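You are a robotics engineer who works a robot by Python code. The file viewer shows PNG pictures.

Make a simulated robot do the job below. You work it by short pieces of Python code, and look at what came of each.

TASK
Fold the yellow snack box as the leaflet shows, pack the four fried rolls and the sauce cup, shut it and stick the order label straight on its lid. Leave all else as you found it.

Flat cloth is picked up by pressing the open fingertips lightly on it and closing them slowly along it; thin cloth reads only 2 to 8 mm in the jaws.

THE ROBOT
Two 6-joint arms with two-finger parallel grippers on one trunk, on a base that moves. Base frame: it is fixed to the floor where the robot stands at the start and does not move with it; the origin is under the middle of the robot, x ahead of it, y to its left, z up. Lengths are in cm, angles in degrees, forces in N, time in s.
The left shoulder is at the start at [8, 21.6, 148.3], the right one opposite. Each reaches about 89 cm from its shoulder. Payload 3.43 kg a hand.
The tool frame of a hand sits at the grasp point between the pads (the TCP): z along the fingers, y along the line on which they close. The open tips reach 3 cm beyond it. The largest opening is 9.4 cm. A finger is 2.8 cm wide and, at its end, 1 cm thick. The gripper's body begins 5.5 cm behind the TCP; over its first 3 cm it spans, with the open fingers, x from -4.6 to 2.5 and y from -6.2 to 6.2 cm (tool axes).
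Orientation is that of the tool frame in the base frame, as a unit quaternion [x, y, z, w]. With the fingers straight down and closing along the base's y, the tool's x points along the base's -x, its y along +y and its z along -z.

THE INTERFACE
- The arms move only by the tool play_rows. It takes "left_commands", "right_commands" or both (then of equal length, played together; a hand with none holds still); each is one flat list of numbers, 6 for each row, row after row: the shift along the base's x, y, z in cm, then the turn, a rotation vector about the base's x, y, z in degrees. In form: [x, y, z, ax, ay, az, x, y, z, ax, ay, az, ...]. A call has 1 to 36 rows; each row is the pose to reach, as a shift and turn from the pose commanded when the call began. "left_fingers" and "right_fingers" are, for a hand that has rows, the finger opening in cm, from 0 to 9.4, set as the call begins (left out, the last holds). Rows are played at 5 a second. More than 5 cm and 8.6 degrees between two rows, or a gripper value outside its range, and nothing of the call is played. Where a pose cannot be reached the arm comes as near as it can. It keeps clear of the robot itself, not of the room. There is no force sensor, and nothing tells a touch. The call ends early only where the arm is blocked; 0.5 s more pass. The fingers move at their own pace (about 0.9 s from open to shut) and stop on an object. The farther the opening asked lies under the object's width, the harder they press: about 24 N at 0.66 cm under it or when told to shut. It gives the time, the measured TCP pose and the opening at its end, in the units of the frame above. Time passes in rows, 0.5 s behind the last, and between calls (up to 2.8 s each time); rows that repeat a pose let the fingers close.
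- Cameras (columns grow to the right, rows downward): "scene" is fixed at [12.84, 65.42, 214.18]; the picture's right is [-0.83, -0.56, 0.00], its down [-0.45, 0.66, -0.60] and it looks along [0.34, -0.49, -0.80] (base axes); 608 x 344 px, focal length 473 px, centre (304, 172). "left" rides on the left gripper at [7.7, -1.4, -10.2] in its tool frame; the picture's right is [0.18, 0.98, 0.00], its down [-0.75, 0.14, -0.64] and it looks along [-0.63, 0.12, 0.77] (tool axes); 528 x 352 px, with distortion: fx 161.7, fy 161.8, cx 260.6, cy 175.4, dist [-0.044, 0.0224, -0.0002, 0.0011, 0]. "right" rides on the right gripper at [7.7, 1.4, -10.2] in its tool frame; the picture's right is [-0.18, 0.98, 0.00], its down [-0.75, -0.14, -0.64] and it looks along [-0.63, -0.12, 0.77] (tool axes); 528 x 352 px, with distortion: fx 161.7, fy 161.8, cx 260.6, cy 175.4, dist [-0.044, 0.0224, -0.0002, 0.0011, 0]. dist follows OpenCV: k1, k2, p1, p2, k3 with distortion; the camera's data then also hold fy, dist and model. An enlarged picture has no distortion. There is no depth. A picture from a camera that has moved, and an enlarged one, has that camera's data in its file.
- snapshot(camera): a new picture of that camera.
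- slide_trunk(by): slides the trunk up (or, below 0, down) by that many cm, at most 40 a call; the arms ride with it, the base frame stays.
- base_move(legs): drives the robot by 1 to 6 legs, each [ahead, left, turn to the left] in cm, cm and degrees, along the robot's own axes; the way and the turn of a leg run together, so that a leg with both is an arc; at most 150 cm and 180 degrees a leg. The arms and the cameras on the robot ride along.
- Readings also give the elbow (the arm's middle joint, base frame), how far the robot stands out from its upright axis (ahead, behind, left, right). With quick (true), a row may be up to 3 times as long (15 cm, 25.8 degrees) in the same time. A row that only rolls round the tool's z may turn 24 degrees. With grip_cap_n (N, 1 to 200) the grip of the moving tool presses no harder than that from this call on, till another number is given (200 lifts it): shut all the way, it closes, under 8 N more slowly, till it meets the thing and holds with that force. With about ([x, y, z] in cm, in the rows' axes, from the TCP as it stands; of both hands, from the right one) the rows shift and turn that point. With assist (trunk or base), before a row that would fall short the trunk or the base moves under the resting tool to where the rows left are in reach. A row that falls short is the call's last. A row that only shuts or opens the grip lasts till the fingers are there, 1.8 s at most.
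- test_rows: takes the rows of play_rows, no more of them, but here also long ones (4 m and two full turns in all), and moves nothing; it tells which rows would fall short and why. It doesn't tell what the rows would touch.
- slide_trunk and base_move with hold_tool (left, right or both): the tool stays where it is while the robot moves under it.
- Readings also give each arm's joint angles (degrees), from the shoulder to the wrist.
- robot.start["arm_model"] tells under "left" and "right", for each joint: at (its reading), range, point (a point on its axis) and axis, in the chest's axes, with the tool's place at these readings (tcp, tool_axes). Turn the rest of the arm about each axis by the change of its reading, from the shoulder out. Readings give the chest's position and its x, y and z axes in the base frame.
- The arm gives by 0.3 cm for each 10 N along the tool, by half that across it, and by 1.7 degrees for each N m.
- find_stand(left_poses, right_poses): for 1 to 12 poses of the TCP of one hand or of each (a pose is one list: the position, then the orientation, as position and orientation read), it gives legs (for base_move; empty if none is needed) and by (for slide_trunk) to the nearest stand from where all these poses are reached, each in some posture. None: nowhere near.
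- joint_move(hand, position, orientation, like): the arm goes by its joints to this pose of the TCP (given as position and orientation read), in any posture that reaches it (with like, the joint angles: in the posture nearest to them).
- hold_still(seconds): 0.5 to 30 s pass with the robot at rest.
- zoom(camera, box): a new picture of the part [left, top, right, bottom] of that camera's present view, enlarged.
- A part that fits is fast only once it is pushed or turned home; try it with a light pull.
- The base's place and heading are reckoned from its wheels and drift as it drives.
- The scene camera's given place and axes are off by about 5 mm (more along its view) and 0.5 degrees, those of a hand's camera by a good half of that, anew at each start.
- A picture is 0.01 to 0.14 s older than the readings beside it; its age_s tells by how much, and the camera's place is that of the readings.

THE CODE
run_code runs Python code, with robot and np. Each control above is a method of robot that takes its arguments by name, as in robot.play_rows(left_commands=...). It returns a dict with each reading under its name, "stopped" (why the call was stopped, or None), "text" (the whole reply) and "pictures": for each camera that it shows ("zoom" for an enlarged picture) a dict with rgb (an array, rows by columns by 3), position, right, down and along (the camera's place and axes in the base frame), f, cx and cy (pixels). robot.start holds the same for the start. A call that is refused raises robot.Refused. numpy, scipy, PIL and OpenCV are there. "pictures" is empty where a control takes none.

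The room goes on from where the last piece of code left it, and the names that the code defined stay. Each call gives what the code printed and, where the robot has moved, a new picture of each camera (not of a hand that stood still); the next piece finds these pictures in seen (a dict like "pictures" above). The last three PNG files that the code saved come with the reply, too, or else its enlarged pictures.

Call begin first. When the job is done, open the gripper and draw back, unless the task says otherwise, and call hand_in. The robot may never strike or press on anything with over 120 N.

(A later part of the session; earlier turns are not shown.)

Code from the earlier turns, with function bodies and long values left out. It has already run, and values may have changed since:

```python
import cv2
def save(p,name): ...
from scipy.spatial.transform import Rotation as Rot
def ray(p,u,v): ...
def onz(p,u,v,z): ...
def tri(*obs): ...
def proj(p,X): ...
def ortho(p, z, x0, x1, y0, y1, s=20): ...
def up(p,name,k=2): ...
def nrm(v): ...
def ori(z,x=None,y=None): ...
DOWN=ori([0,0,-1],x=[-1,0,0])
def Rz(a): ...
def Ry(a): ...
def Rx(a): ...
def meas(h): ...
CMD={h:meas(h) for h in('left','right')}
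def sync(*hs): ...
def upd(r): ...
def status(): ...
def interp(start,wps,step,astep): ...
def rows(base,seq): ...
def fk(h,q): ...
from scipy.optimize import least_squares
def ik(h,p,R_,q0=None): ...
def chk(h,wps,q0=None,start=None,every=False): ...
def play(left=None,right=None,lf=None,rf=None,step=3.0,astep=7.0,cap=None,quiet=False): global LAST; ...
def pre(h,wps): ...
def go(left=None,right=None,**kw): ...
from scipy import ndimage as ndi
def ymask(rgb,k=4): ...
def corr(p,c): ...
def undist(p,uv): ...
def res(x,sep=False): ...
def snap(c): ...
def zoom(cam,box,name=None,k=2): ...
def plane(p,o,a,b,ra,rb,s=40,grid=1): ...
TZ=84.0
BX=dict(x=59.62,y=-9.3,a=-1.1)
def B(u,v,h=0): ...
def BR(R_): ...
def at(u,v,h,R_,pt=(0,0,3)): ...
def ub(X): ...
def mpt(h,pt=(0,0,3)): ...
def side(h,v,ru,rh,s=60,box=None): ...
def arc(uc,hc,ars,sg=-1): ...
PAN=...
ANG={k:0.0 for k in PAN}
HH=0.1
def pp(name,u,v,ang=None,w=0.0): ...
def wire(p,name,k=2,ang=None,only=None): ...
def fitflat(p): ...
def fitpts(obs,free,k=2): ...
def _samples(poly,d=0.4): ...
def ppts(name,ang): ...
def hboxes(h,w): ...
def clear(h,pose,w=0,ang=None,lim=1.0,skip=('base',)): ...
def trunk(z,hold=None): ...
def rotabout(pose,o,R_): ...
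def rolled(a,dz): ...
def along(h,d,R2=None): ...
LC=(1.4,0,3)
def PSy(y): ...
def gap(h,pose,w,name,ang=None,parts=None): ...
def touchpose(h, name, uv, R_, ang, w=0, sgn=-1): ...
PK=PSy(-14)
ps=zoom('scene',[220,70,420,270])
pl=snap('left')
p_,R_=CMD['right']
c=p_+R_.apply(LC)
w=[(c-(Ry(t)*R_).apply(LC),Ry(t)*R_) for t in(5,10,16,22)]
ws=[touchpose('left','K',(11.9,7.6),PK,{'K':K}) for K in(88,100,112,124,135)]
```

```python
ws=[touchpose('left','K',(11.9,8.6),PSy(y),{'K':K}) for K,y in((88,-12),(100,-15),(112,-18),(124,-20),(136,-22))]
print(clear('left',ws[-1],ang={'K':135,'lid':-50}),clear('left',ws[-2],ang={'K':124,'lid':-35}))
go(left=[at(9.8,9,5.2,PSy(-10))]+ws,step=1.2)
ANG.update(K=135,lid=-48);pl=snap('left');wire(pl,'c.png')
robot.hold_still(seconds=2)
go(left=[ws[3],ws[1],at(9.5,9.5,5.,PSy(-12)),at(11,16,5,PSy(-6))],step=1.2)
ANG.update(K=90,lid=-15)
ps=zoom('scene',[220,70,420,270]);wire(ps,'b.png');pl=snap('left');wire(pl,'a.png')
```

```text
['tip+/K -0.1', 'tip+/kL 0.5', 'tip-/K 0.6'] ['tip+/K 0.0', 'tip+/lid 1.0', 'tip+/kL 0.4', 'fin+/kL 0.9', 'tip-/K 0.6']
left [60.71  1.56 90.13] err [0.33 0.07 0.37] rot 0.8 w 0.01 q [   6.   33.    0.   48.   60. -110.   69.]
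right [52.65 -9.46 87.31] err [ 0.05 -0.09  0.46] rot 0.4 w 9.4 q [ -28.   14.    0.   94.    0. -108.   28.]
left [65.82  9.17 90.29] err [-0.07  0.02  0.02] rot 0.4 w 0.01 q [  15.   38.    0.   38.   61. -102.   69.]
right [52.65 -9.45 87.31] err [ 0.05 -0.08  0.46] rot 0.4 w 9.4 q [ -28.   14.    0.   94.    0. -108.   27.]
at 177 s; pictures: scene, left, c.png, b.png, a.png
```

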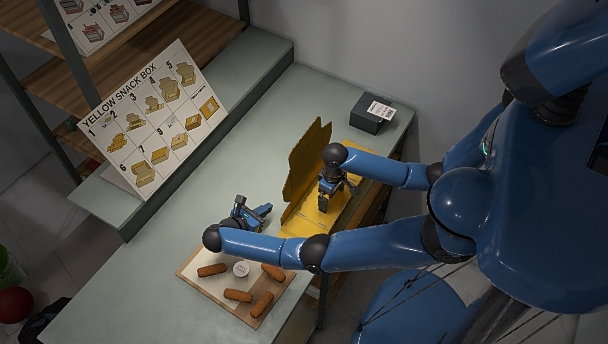

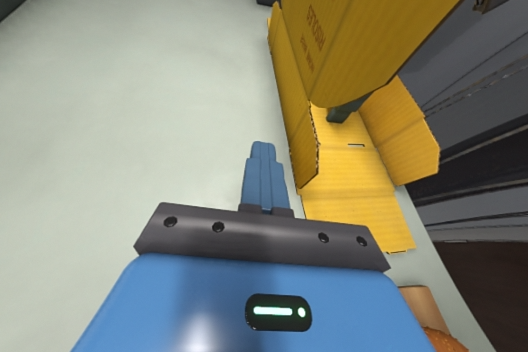

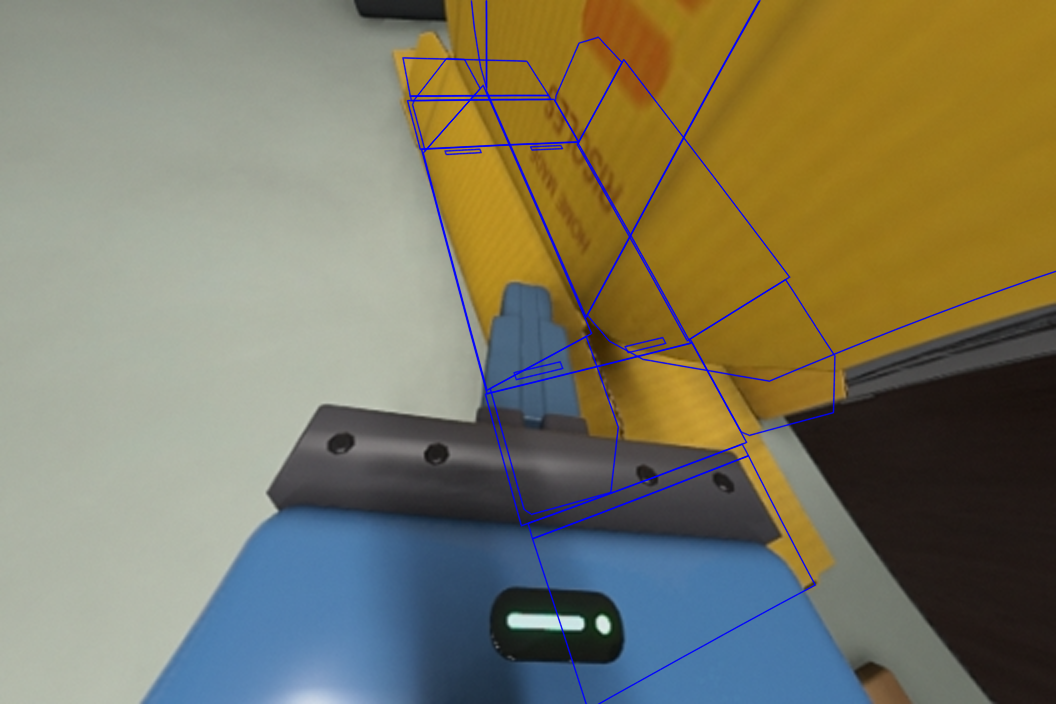

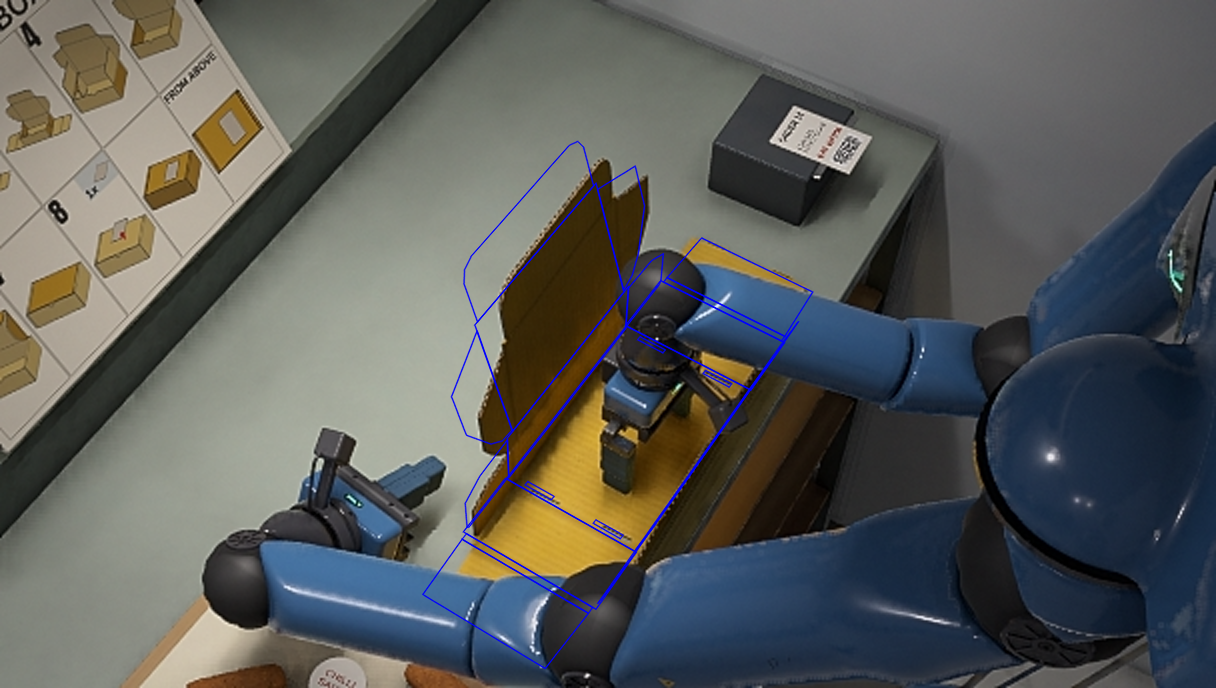

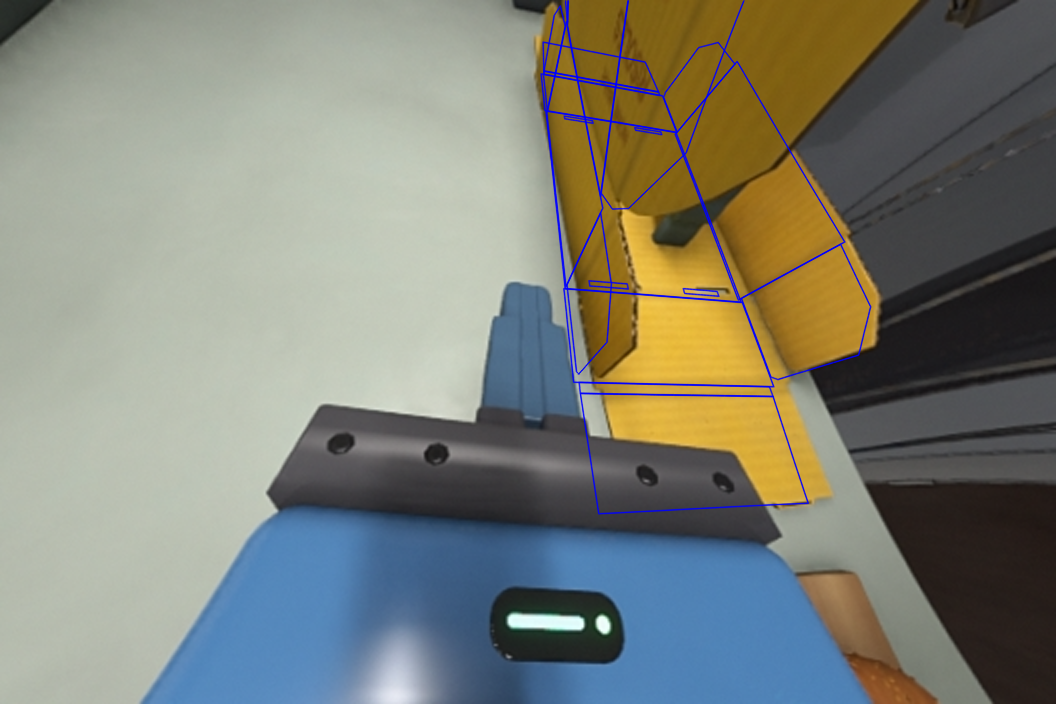

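```python
fitpts([(ps,'tuck',(33.5,-8.7),(605,161)),(ps,'eR',(25.1,-15.55),(648,177)),(ps,'iR',(6.55,-24.9),(693,237)),(ps,'eL',(25.1,15.55),(479,421)),
(ps,'base',(3.78,10.12),(546,496)),(ps,'base',(-3.78,10.12),(614,535)),
(pl,'base',(-3.78,10.12),(712,291)),(pl,'iL',(-6.55,24.9),(831,496)),(pl,'fL',(-12,17.3),(877,343)),(pl,'kL',(12,17.3),(636,346)),(pl,'kL',(7.7,17.3),(600,376))],['x','y','a','K','lid','F','eL'])
wire(ps,'b.png');wire(pl,'a.png');wire(snap('right'),'c.png')
```

```text
{'x': 54.38, 'y': -9.69, 'a': 3.73, 'K': 91.93, 'lid': -7.29, 'F': 72.34, 'eL': 7.35} res [ 3. -5.  0. -3. -1. -1.  1. -5.  1.  1.  4. -3. -1. -0. -1. -1. -1.  6.  1.  3.  1.  4.]
at 177 s; pictures: b.png, a.png, c.png
```

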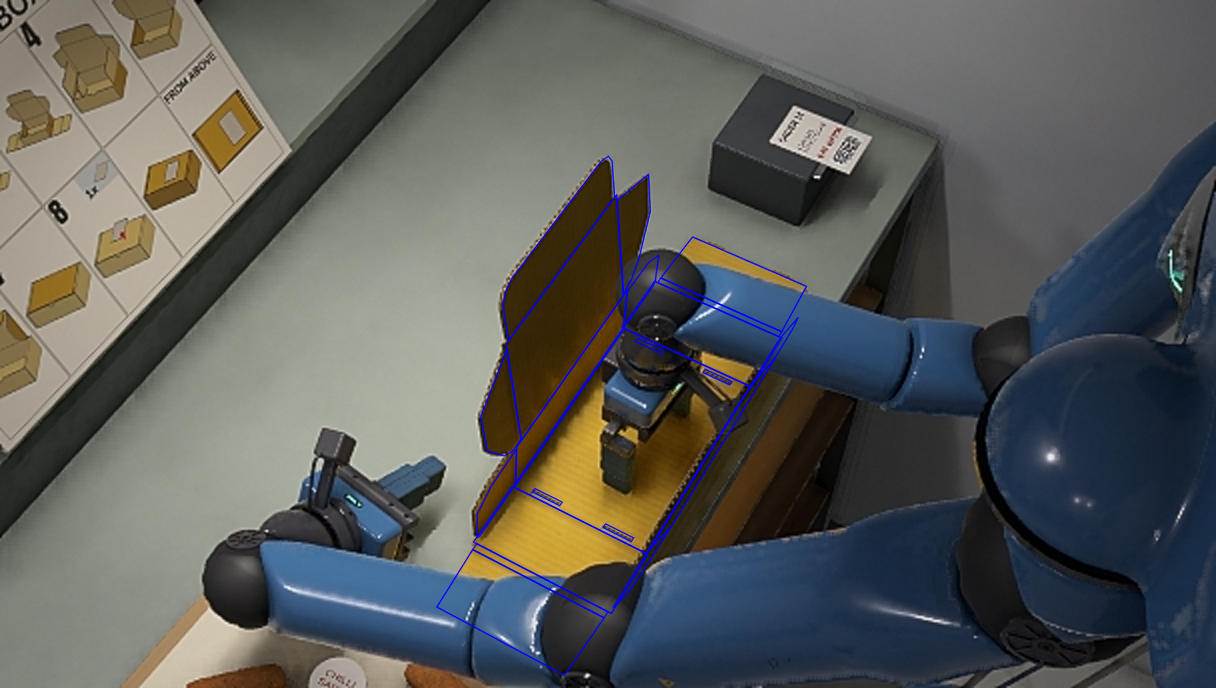

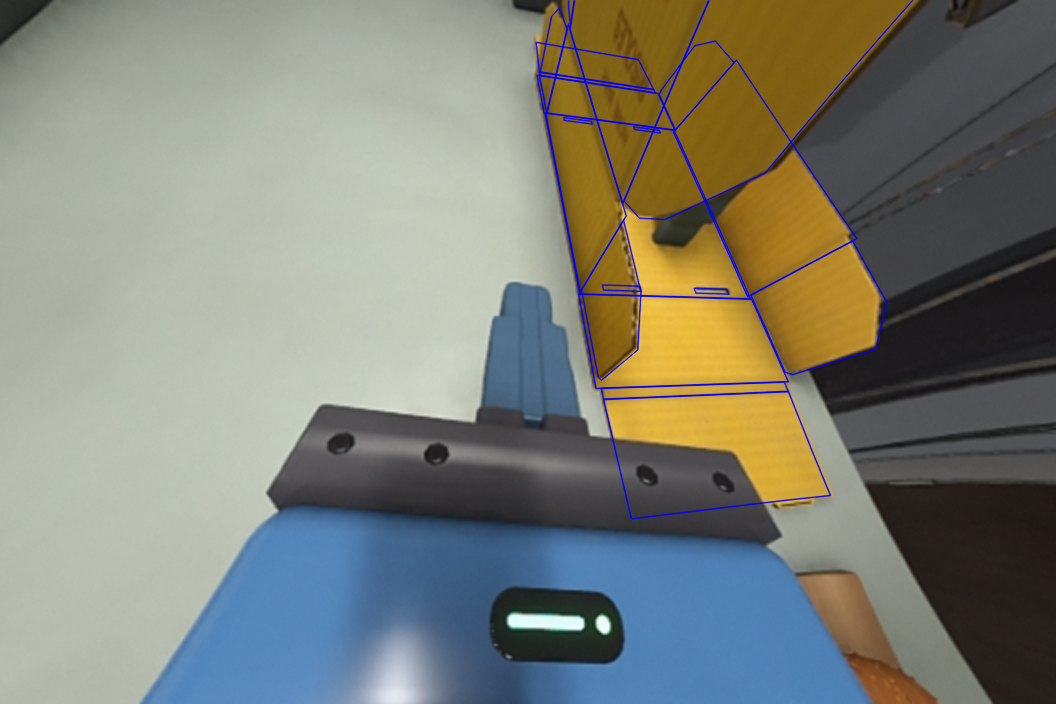

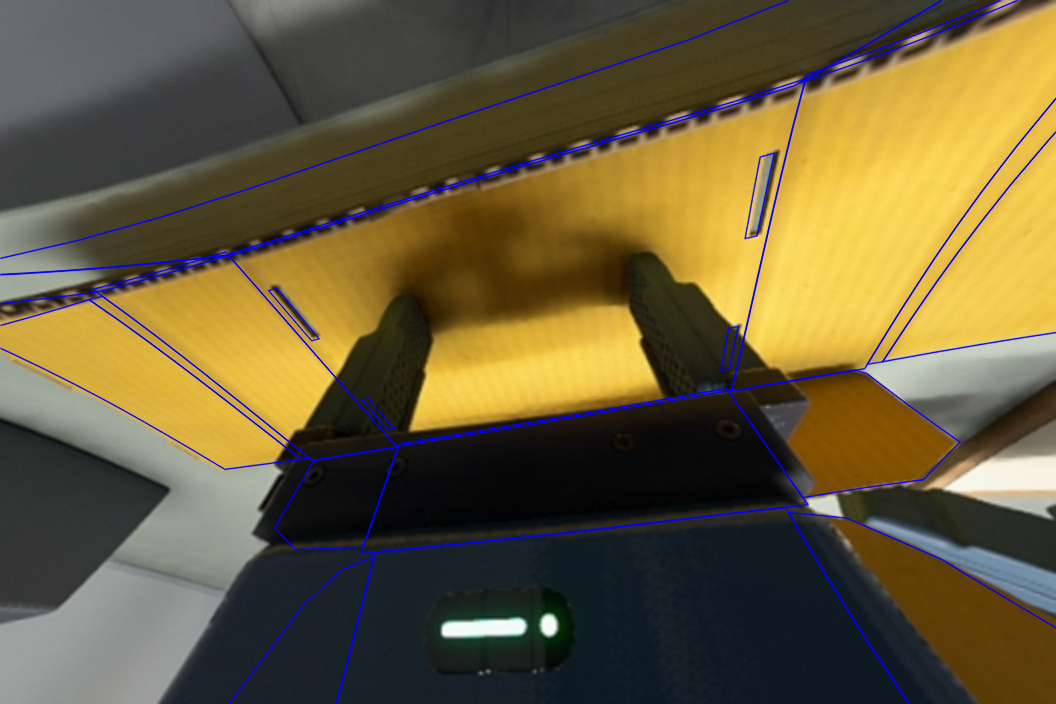

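```python
ANG['F']=79
PW=PSy(0)
tp=at(7.0,9.3,3.2,PW)
print(clear('left',tp,3),clear('left',at(7.0,19.5,3.2,PW),3))
w=[at(11,19.5,5,PW),at(7,19.7,4,PW)]
go(left=w,step=1.5,quiet=True);go(lf=3,quiet=True)
go(left=[at(7,15,3.3,PW),tp],step=1.5)
pl=snap('left');wire(pl,'a.png')
```

```text
['body/kL 0.4', 'motor/kL 0.7', 'cam/eL 0.4'] []
left [60.43  2.68 88.46] err [-0.16 -0.08 -0.01] rot 0.2 w 2.99 q [ 10.  18.   0.  70.  65. -94.  85.]
right [52.66 -9.45 87.31] err [ 0.06 -0.08  0.46] rot 0.4 w 9.4 q [ -28.   14.    0.   94.    0. -108.   28.]
at 182 s; pictures: scene, left, a.png
```

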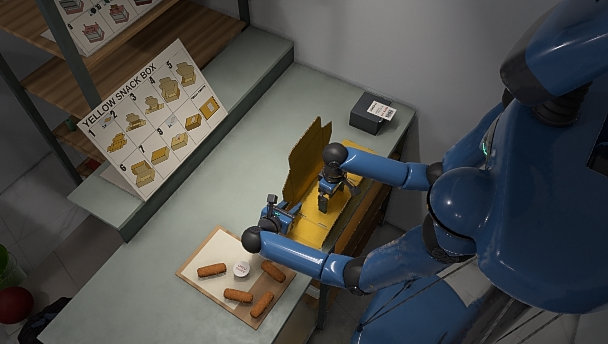

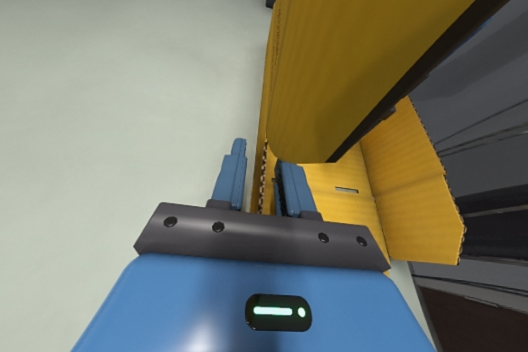

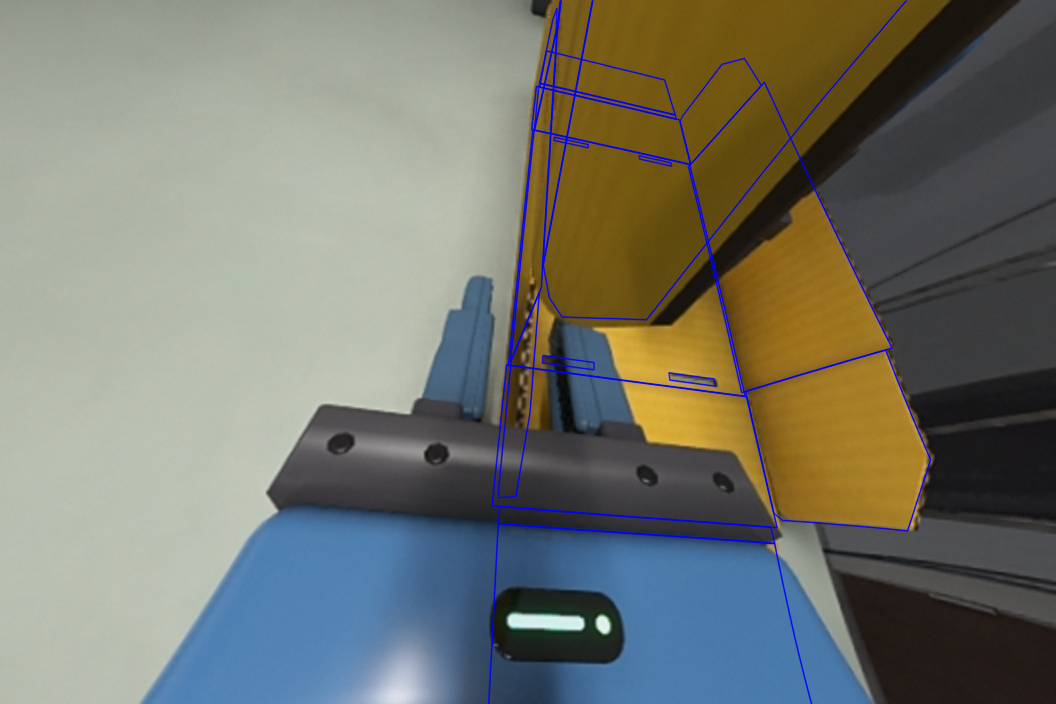

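```python
go(lf=0)
T60=Ry(-55)*DOWN
go(right=[at(-1.6,0,4,DOWN),at(-1.5,0,9,Ry(-15)*DOWN),at(0,0,15,Ry(-40)*DOWN)],quiet=True);go(rf=0,quiet=True)
ws=[touchpose('right','lid',(24,2),T60,{'K':90,'lid':l},sgn=1) for l in(-3,-15,-28,-40,-48,-56)]
print(clear('right',ws[-1],ang={'K':90,'lid':-56}),clear('left',CMD['left'],0.7,ang={'K':90,'lid':-56}))
go(right=ws,step=1.5)
ANG.update(K=90,lid=-56);ps=zoom('scene',[220,70,420,270]);wire(ps,'a.png')
go(right=[ws[3],ws[1],ws[0],at(1,0,17,T60)],step=2)
ANG.update(lid=-20);ps=zoom('scene',[220,70,420,270]);wire(ps,'b.png');pl=snap('left');wire(pl,'c.png')
```

```text
left [60.63  2.89 88.61] err [0.04 0.13 0.14] rot 0.3 w 0.67 q [ 10.  18.   0.  70.  65. -94.  85.]
right [52.66 -9.45 87.31] err [ 0.06 -0.08  0.46] rot 0.4 w 9.4 q [ -28.   14.    0.   94.    0. -108.   28.]
['tip+/lid 0.0', 'tip-/lid 0.0'] ['tip+/K 0.3', 'tip+/kL 0.3', 'fin+/K 0.9', 'fin+/kL 0.3', 'car+/kL 0.3', 'tip-/K 0.1', 'tip-/kL 0.1', 'fin-/K 0.8', 'fin-/kL 0.1', 'car-/kL 0.1', 'body/kL 0.4', 'motor/kL 0.7']
left [60.53  2.68 88.59] err [-0.06 -0.08  0.12] rot 0.7 w 0.69 q [ 10.  18.   0.  69.  65. -94.  86.]
right [67.02 -6.83 98.89] err [0.15 0.04 0.11] rot 0.1 w 0.0 q [-31.  13.   0. 101. -24. -64.  28.]
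left [60.53  2.7  88.61] err [-0.06 -0.06  0.14] rot 0.4 w 0.68 q [ 10.  18.   0.  70.  65. -94.  85.]
right [ 52.94  -9.79 102.56] err [ 0.01 -0.   -0.16] rot 0.1 w 0.0 q [-40.  -4.   0. 129. -30. -77.  30.]
at 192 s; pictures: scene, right, left, a.png, b.png, c.png
```

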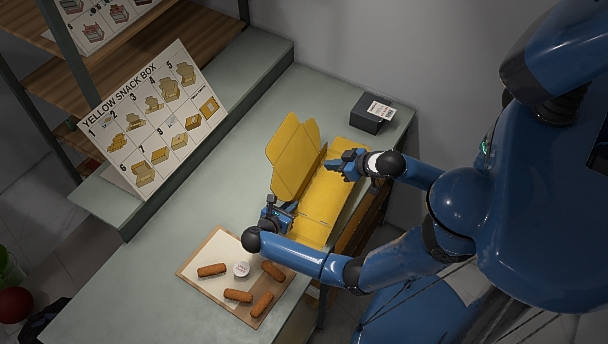

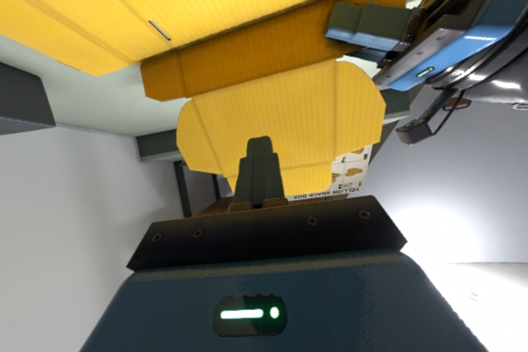

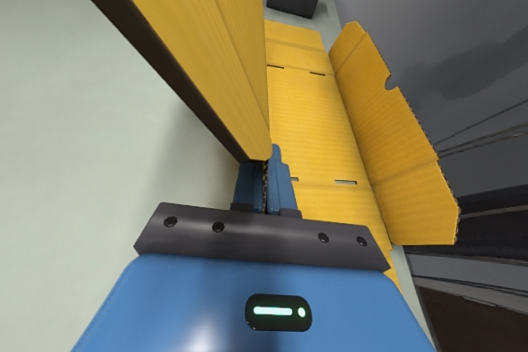

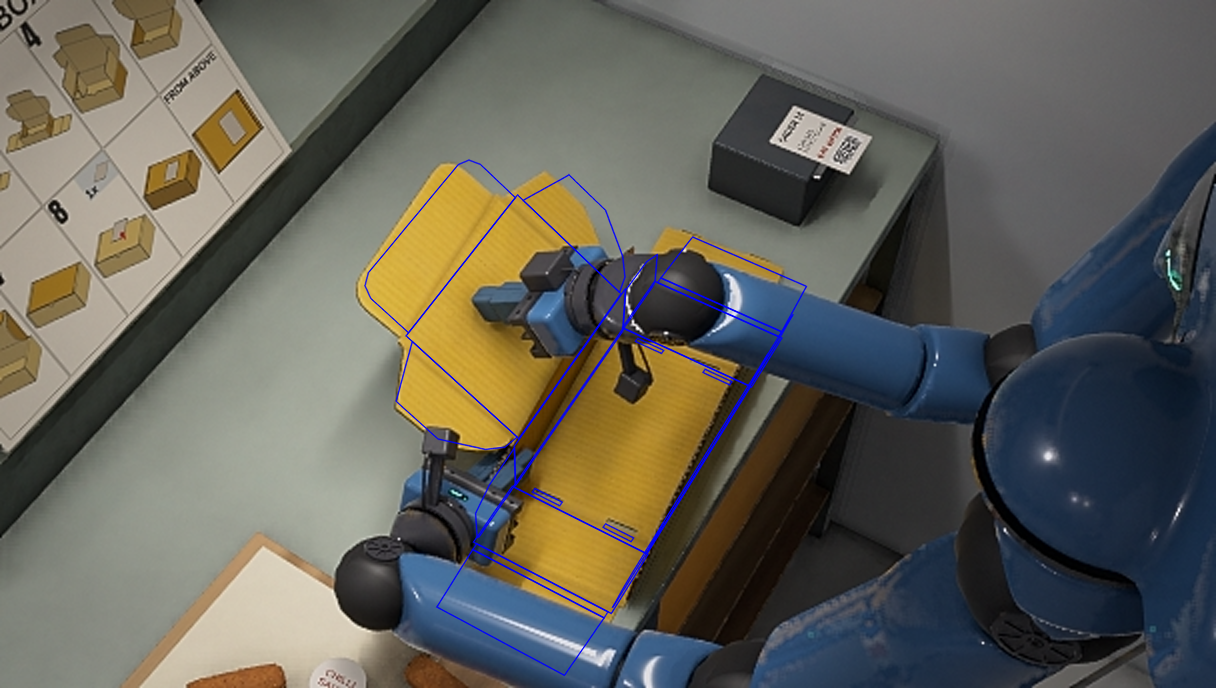

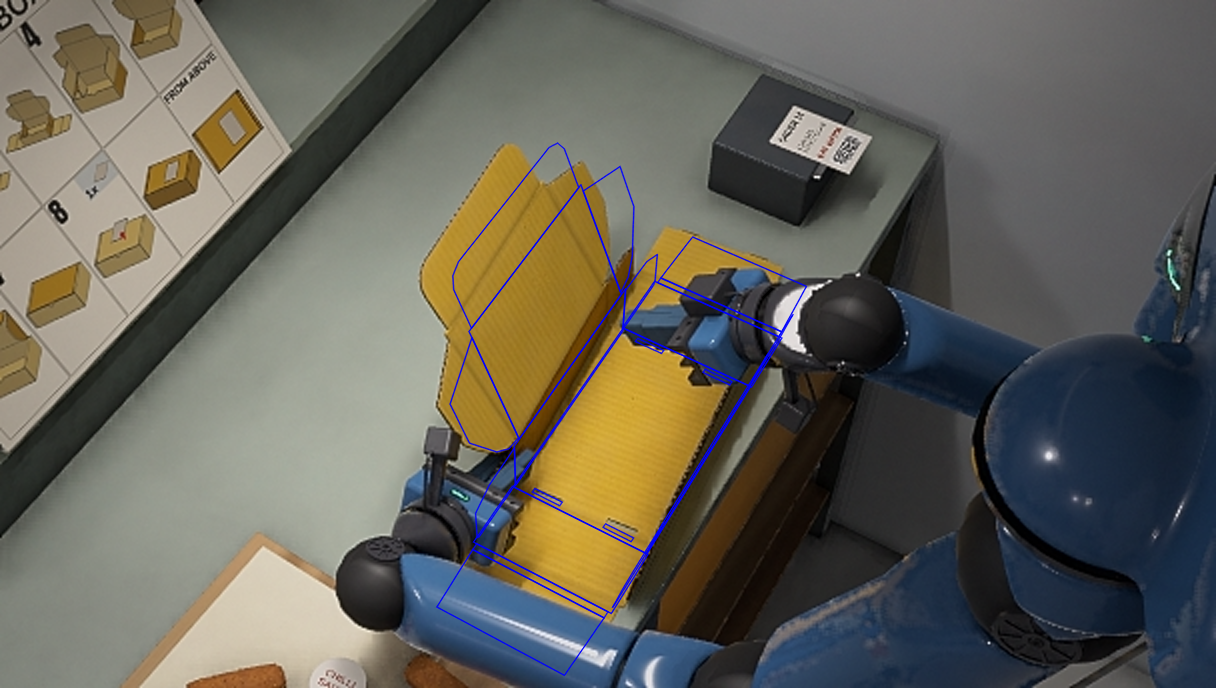

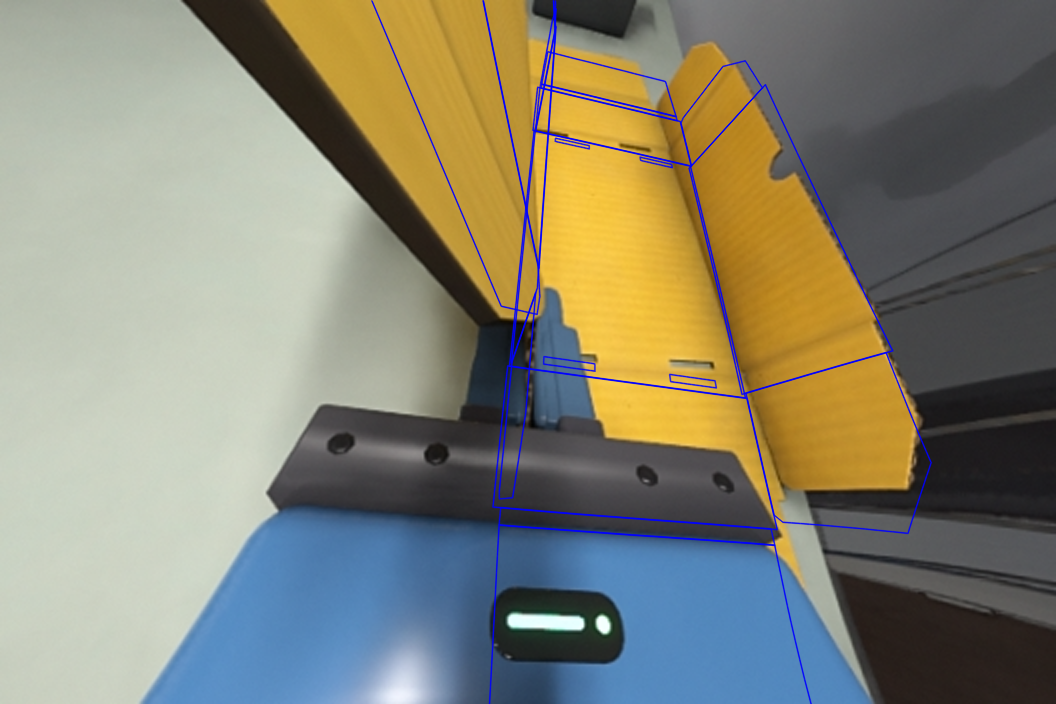

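```python
G=CMD['left'];o=B(2,3,0)
go(left=[rotabout(G,o,Rz(-a)) for a in(3,6,9)],right=at(-2,-6,17,Ry(-35)*DOWN),step=1)
go(lf=3,quiet=True)
p_,R_=CMD['left'];d=R_.apply([0,0,1]);d[2]=0;d=nrm(d)
go(left=[(p_-d*5,R_),(p_-d*10+[0,0,1.5],R_)],step=1.5)
BX['a']=1;ANG['lid']=-24
ps=zoom('scene',[220,70,420,270]);wire(ps,'a.png');pl=snap('left');wire(pl,'b.png');pr=snap('right');wire(pr,'c.png')
```

```text
left [62.06  1.91 88.44] err [ 0.07 -0.04 -0.03] rot 0.5 w 0.68 q [  8.  26.   0.  56.  63. -99.  78.]
right [ 51.34 -15.97 103.24] err [ 0.28 -0.05 -0.22] rot 0.4 w 0.0 q [ -27.    1.    0.  136.  -13. -103.   16.]
left [62.95 11.89 90.03] err [ 0.04 -0.02  0.06] rot 0.5 w 2.97 q [  19.   32.    0.   49.   60. -108.   72.]
right [ 51.34 -15.77 103.39] err [ 0.28  0.15 -0.07] rot 0.5 w 0.0 q [ -27.    1.    0.  136.  -14. -103.   16.]
at 198 s; pictures: scene, right, left, a.png, b.png, c.png
```

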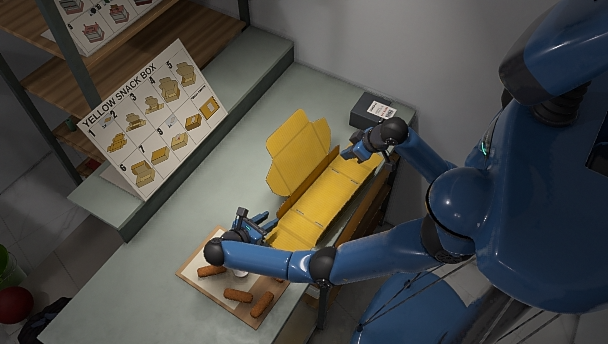

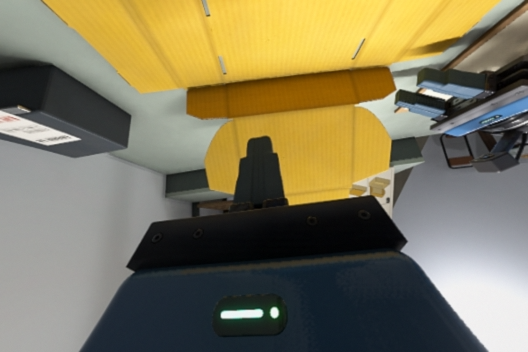

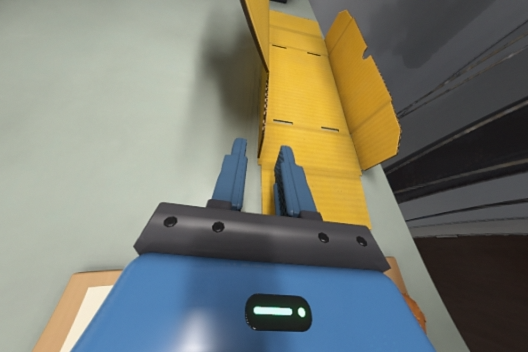

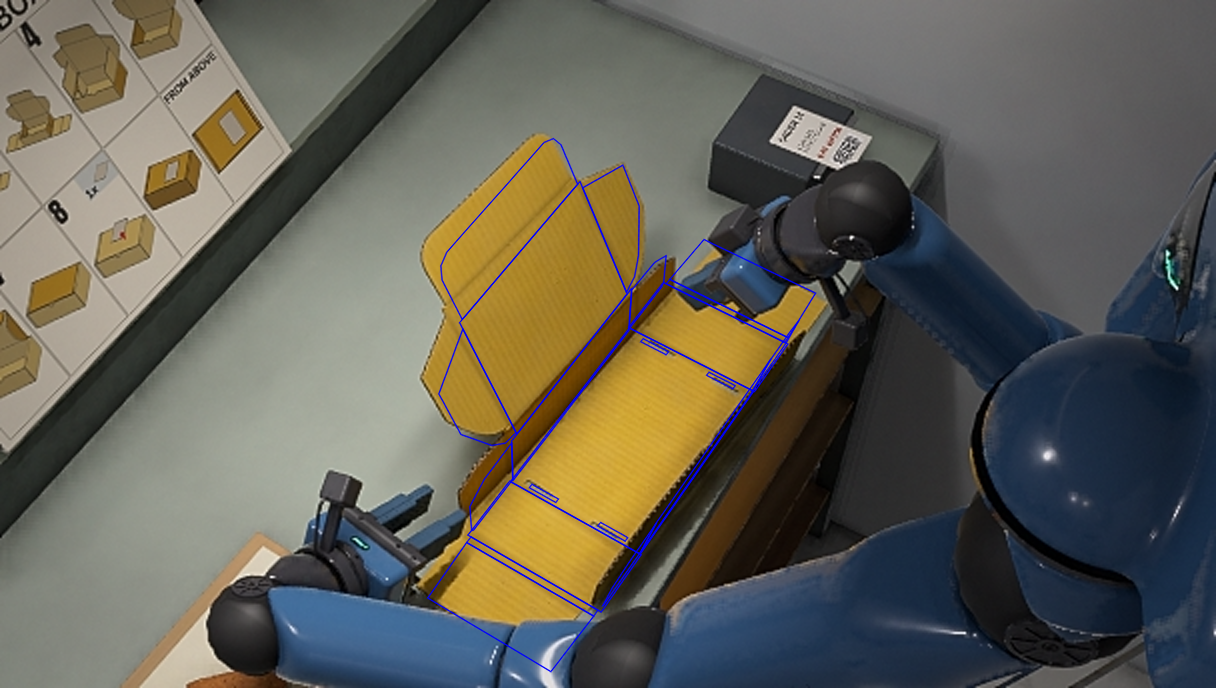

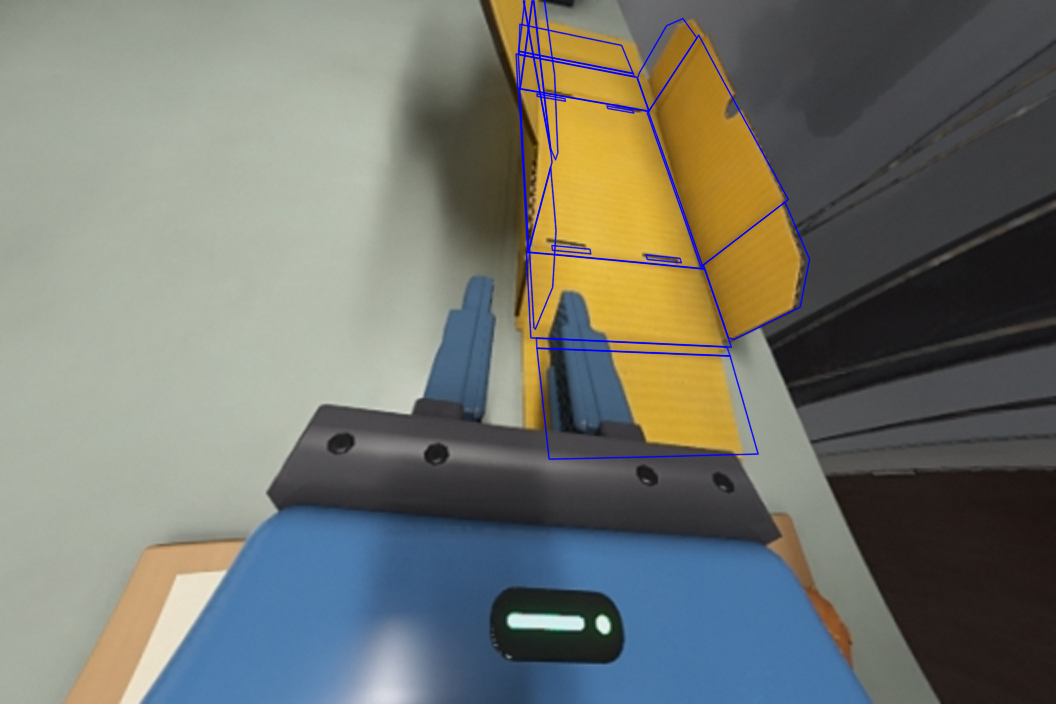

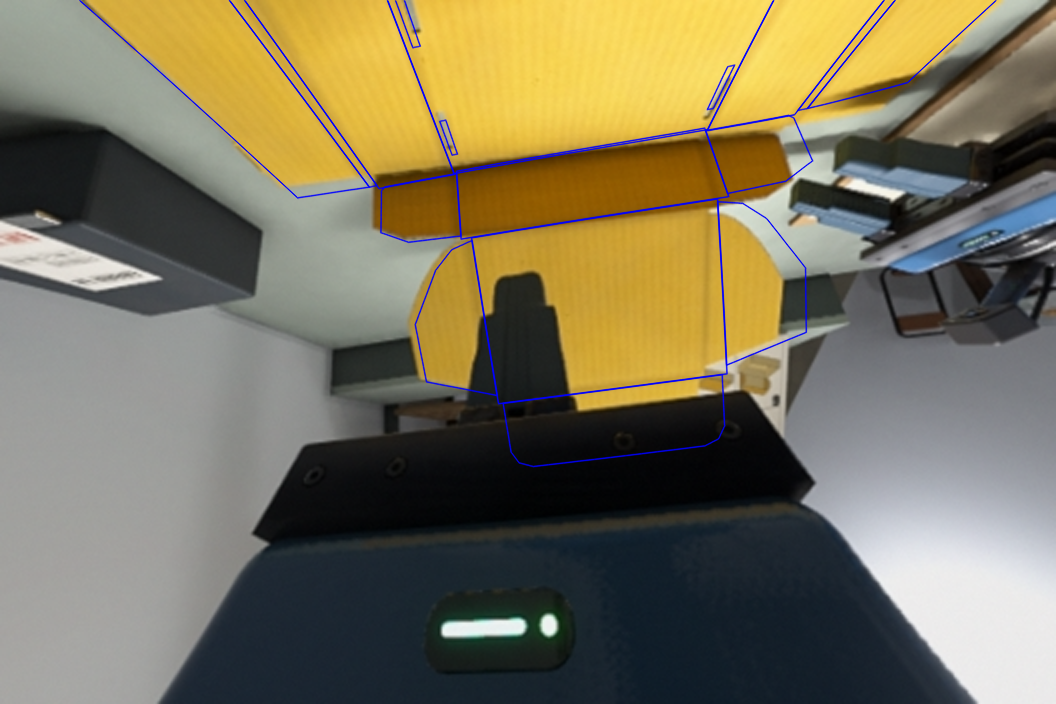

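```python
def xf(name,ang):
    M=np.eye(3);t=np.zeros(3)
    while name!='base':
        par,pt,ax,_=PAN[name];o=np.array([pt[0],pt[1],HH]);Q=Rot.from_rotvec(np.radians(ang[name])*np.array([ax[0],ax[1],0.])).as_matrix()
        M=Q@M;t=Q@(t-o)+o;name=par
    Q=Rz(BX['a']).as_matrix();return Q@M,Q@t+np.array([BX['x'],BX['y'],TZ])
EDG=[]
for n,(par,pt,ax,P) in PAN.items():
    P=np.array(P,float);hs=[(PAN[m][1],PAN[m][2],m) for m in PAN if m==n and n!='base' or PAN[m][0]==n]
    for i in range(len(P)):
        a,b=P[i],P[(i+1)%len(P)];L_=np.linalg.norm(b-a);t=(b-a)/L_;hg=None
        for hp,hx,m in hs:
            nn=np.array([-hx[1],hx[0]])
            if abs((a-hp)@nn)<0.05 and abs((b-hp)@nn)<0.05: hg=m
        if hg is not None and hg!=n: continue
        for s in np.arange(0.3,L_-0.2,0.5):
            q=a+t*s
            if n=='F' and abs(q[1])<1.4 and hg is None: continue
            EDG.append((n,q,t,hg))
def autofit(pics,free,iters=(14,10,7,5,4,3),verbose=True):
    feats=[]
    for p in pics:
        a=cv2.GaussianBlur(np.asarray(p['rgb']).astype(np.float32),(0,0),0.7)
        sat=(a[...,0]-a[...,2])/(a[...,0]+a[...,2]+20);li=np.log(a.sum(2)+40)
        rob=ndi.binary_opening((a[...,2]>a[...,0]+14)|((a.max(2)<75)&(sat<0.12)),iterations=2);rob=ndi.binary_dilation(rob,iterations=3)
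        feats.append((sat,li,rob))
    def setx(x):
        for n,val in zip(free,x): (BX if n in BX else ANG)[n]=float(val)
    names=[e[0] for e in EDG];Q=np.array([[*e[1],HH] for e in EDG]);Tt=np.array([[*e[2],0] for e in EDG]);idx={n:np.array([i for i,m in enumerate(names) if m==n]) for n in PAN}
    def world(Qq):
        W=np.zeros_like(Qq)
        for n,i in idx.items():
            if len(i): M,t=xf(n,ANG);W[i]=Qq[i]@M.T+t
        return W
    x0=np.array([(BX if n in BX else ANG)[n] for n in free],float);x=x0.copy()
    for R_ in iters:
        W=world(Q);W2=world(Q+Tt*0.1);tg=[]
        use=np.array([e[3] is None or abs(ANG[e[3]])>40 for e in EDG])
        for p,(sat,li,rob) in zip(pics,feats):
            o=np.array(p['position']);D=W-o;dist=np.linalg.norm(D,axis=1);ok=use&(D@p['along']>0.4*dist)
            for n in PAN:
                M,t=xf(n,ANG);ol=(o-t)@M;dl=D@M
                s=(HH-ol[2])/np.where(abs(dl[:,2])<1e-6,1e-6,dl[:,2]);c=np.nonzero(ok&(s>0)&((1-s)*dist>0.5))[0];Pp=np.array(PAN[n][3],np.float32)
                for i in c:
                    if names[i]!=n and cv2.pointPolygonTest(Pp,tuple(float(z) for z in (ol+dl[i]*s[i])[:2]),False)>=0: ok[i]=False
            uv=proj(p,W);t2=proj(p,W2)-uv;t2/=np.linalg.norm(t2,axis=1,keepdims=True)+1e-9;nn=np.c_[-t2[:,1],t2[:,0]]
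            Hh,Ww=sat.shape;ok&=(uv[:,0]>4)&(uv[:,0]<Ww-5)&(uv[:,1]>4)&(uv[:,1]<Hh-5)
            ii=np.nonzero(ok)[0];S=np.arange(-R_,R_+.01,0.25);G=uv[ii,None]+nn[ii,None]*S[None,:,None]
            smp=lambda im,dd:ndi.map_coordinates(im,[(G+nn[ii,None]*dd)[...,1],(G+nn[ii,None]*dd)[...,0]],order=1,mode='nearest')
            g=np.abs(smp(sat,1)-smp(sat,-1))*2+np.abs(smp(li,1)-smp(li,-1));g*=np.maximum(smp(sat,2),smp(sat,-2))>0.3
            g=np.minimum(g,0.5+0.2*g)*np.exp(-0.5*(S/R_)**2);j=g.argmax(1);r=np.arange(len(ii))
            good=(g[r,j]>0.15)&(smp(rob.astype(np.float32),0)[r,j]<0.3)&(smp(rob.astype(np.float32),0)[:,len(S)//2]<0.3)&(j>0)&(j<len(S)-1)
            tg.append((p,ii[good],G[r,j][good],nn[ii][good]))
        def f(x):
            setx(x);W=world(Q)
            return np.concatenate([((proj(p,W[i])-g)*nn).sum(1) for p,i,g,nn in tg if len(i)]+[(x-x0)*0.1])
        s=least_squares(f,x,loss='cauchy',f_scale=max(1,R_/4),max_nfev=12);x=s.x;setx(x)
    if verbose: print({n:round(float(v),2) for n,v in zip(free,x)},'med %.2f'%np.median(np.abs(s.fun)),[len(t[1]) for t in tg])
BX['a']=-1.5;BX['x']=54.7;ANG.update(K=85,lid=-25,F=80)
autofit([ps,pl,pr],['x','y','a','K','lid','F','tuck','eL','eR','kL','kR','fL','fR'])
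wire(ps,'a.png');wire(pl,'b.png');wire(pr,'c.png')
```

```text
{'x': 54.26, 'y': -9.63, 'a': -2.47, 'K': 87.25, 'lid': -28.11, 'F': 81.05, 'tuck': -1.17, 'eL': 12.87, 'eR': 1.92, 'kL': -2.52, 'kR': 0.51, 'fL': 0.74, 'fR': -0.65} med 0.50 [437, 287, 251]
at 198 s; pictures: a.png, b.png, c.png
```

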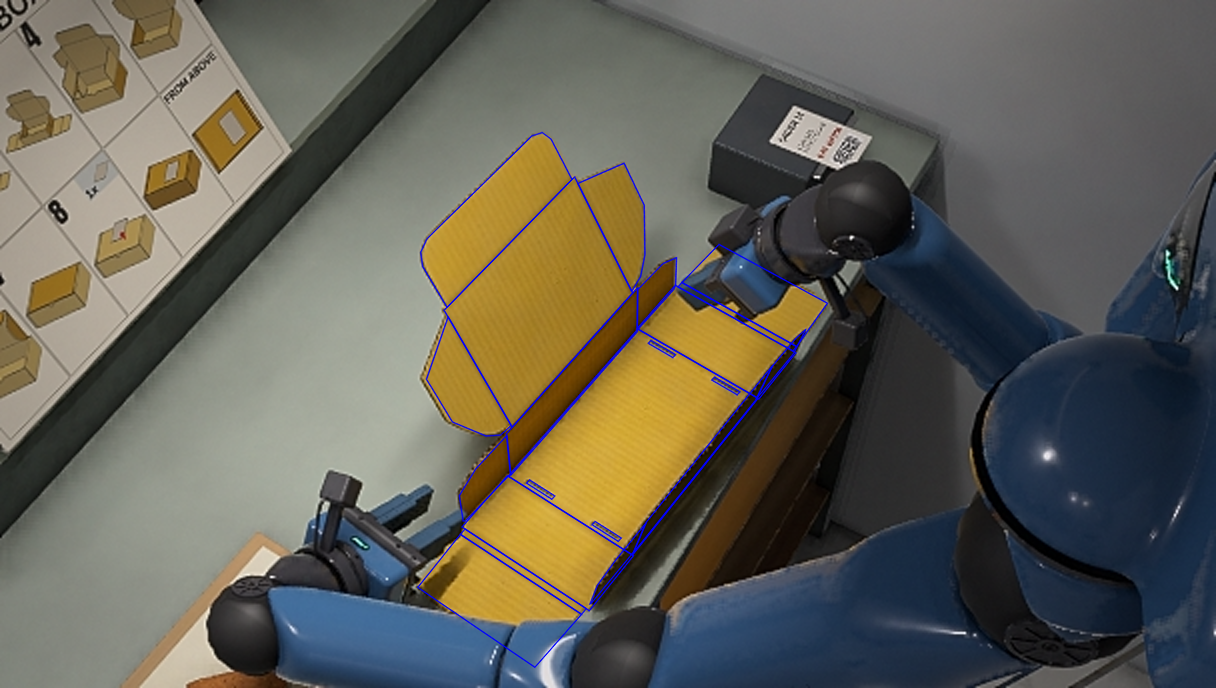

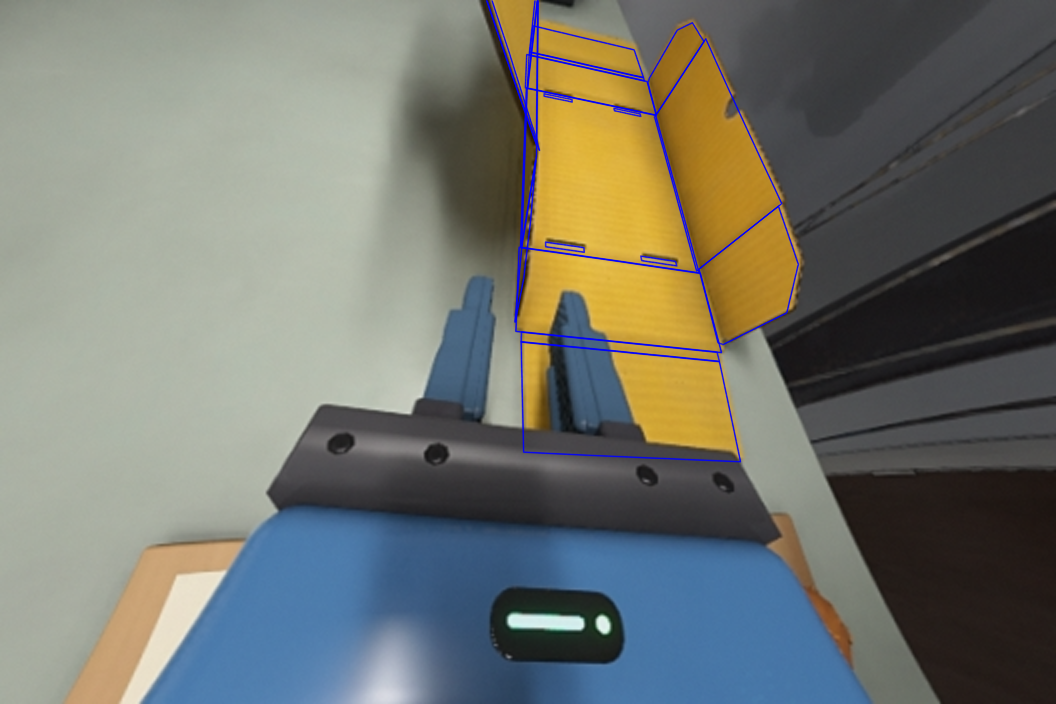

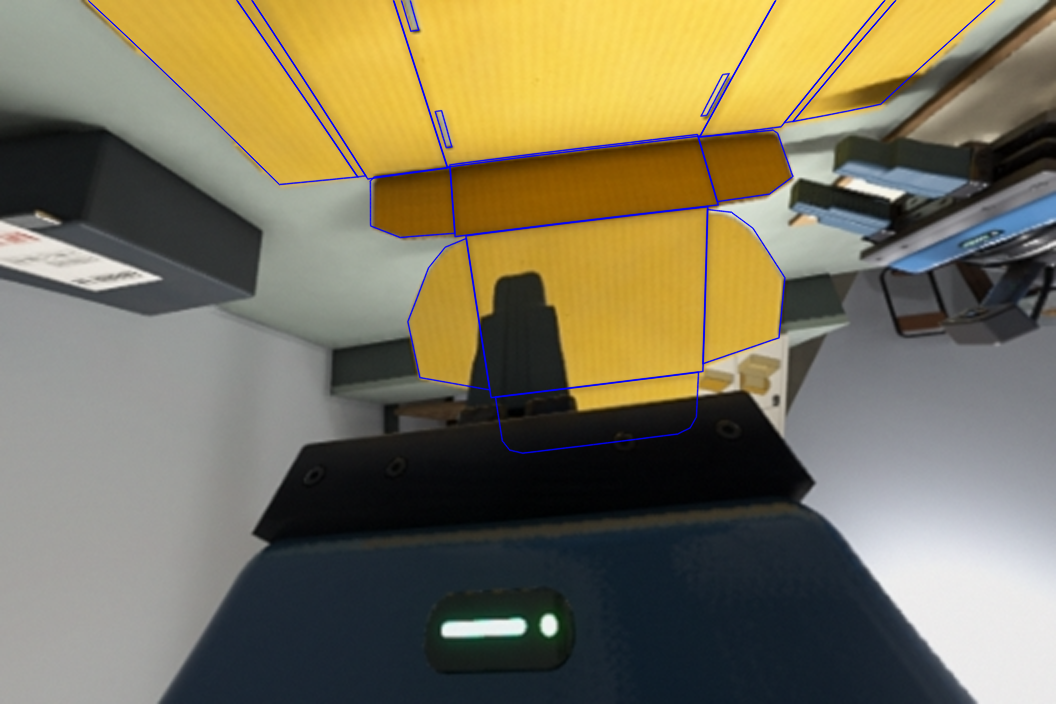

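```python
def look(free,cams=('scene','left','right'),box=[220,70,420,270],show=True,**kw):
    pics=[zoom('scene',box) if c=='scene' else snap(c) for c in cams]
    if free: autofit(pics,free,**kw)
    if show:
        for p,n in zip(pics,'abc'): wire(p,n+'.png')
    return pics
go(right=[at(0,-3,11,Ry(-15)*DOWN),at(2.3,-3,4,DOWN)],left=[at(0,22,10,PSy(10)),at(-11,20,10,PSy(20))],lf=0,rf=9.4,quiet=True)
go(right=at(2.3,-3,-0.4,DOWN),step=1,quiet=True)
ws=[touchpose('left','F',(-12.3,8.0),PSy(16),{'F':K}) for K in(76,90,102,114,124,131,137)]
print(clear('left',ws[-1],ang={'F':137}),clear('left',ws[1],ang={'F':90}))
go(left=[at(-11.5,14,6,PSy(18)),at(-10.5,8.5,5.3,PSy(16))]+ws,step=1.3)
ANG['F']=135;wire(snap('left'),'d.png')
go(left=[ws[3],ws[1],at(-10,9,5.3,PSy(16)),at(-11,15,5,PSy(18))],step=1.3)
ANG['F']=90
look(['x','y','a','K','lid','F']);
```

```text
['tip+/F 0.5', 'tip-/F 0.0', 'tip-/fL 0.7', 'fin-/fL 0.9'] ['tip+/F 0.9', 'tip-/F 0.0', 'tip-/fL 0.7', 'fin-/F 0.4', 'fin-/fL 0.4']
left [49.45  1.2  90.26] err [-0.28  0.01  0.33] rot 0.6 w 0.01 q [ 11.  -6.   0. 102.  65. -90.  96.]
right [ 56.78 -12.7   87.41] err [0.35 0.03 0.81] rot 0.3 w 9.38 q [ -22.   18.    0.   89.    0. -106.   24.]
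left [43.27  8.44 90.34] err [ 0.08 -0.01  0.07] rot 0.4 w 0.01 q [  28.  -13.    0.  108.   66. -104.   90.]
right [ 56.78 -12.7   87.41] err [0.35 0.03 0.81] rot 0.3 w 9.38 q [ -22.   18.    0.   89.    0. -106.   24.]
{'x': 54.53, 'y': -9.57, 'a': -3.5, 'K': 87.74, 'lid': -29.32, 'F': 92.62} med 0.50 [314, 275, 145]
at 210 s; pictures: scene, right, left, a.png, b.png, c.png
```

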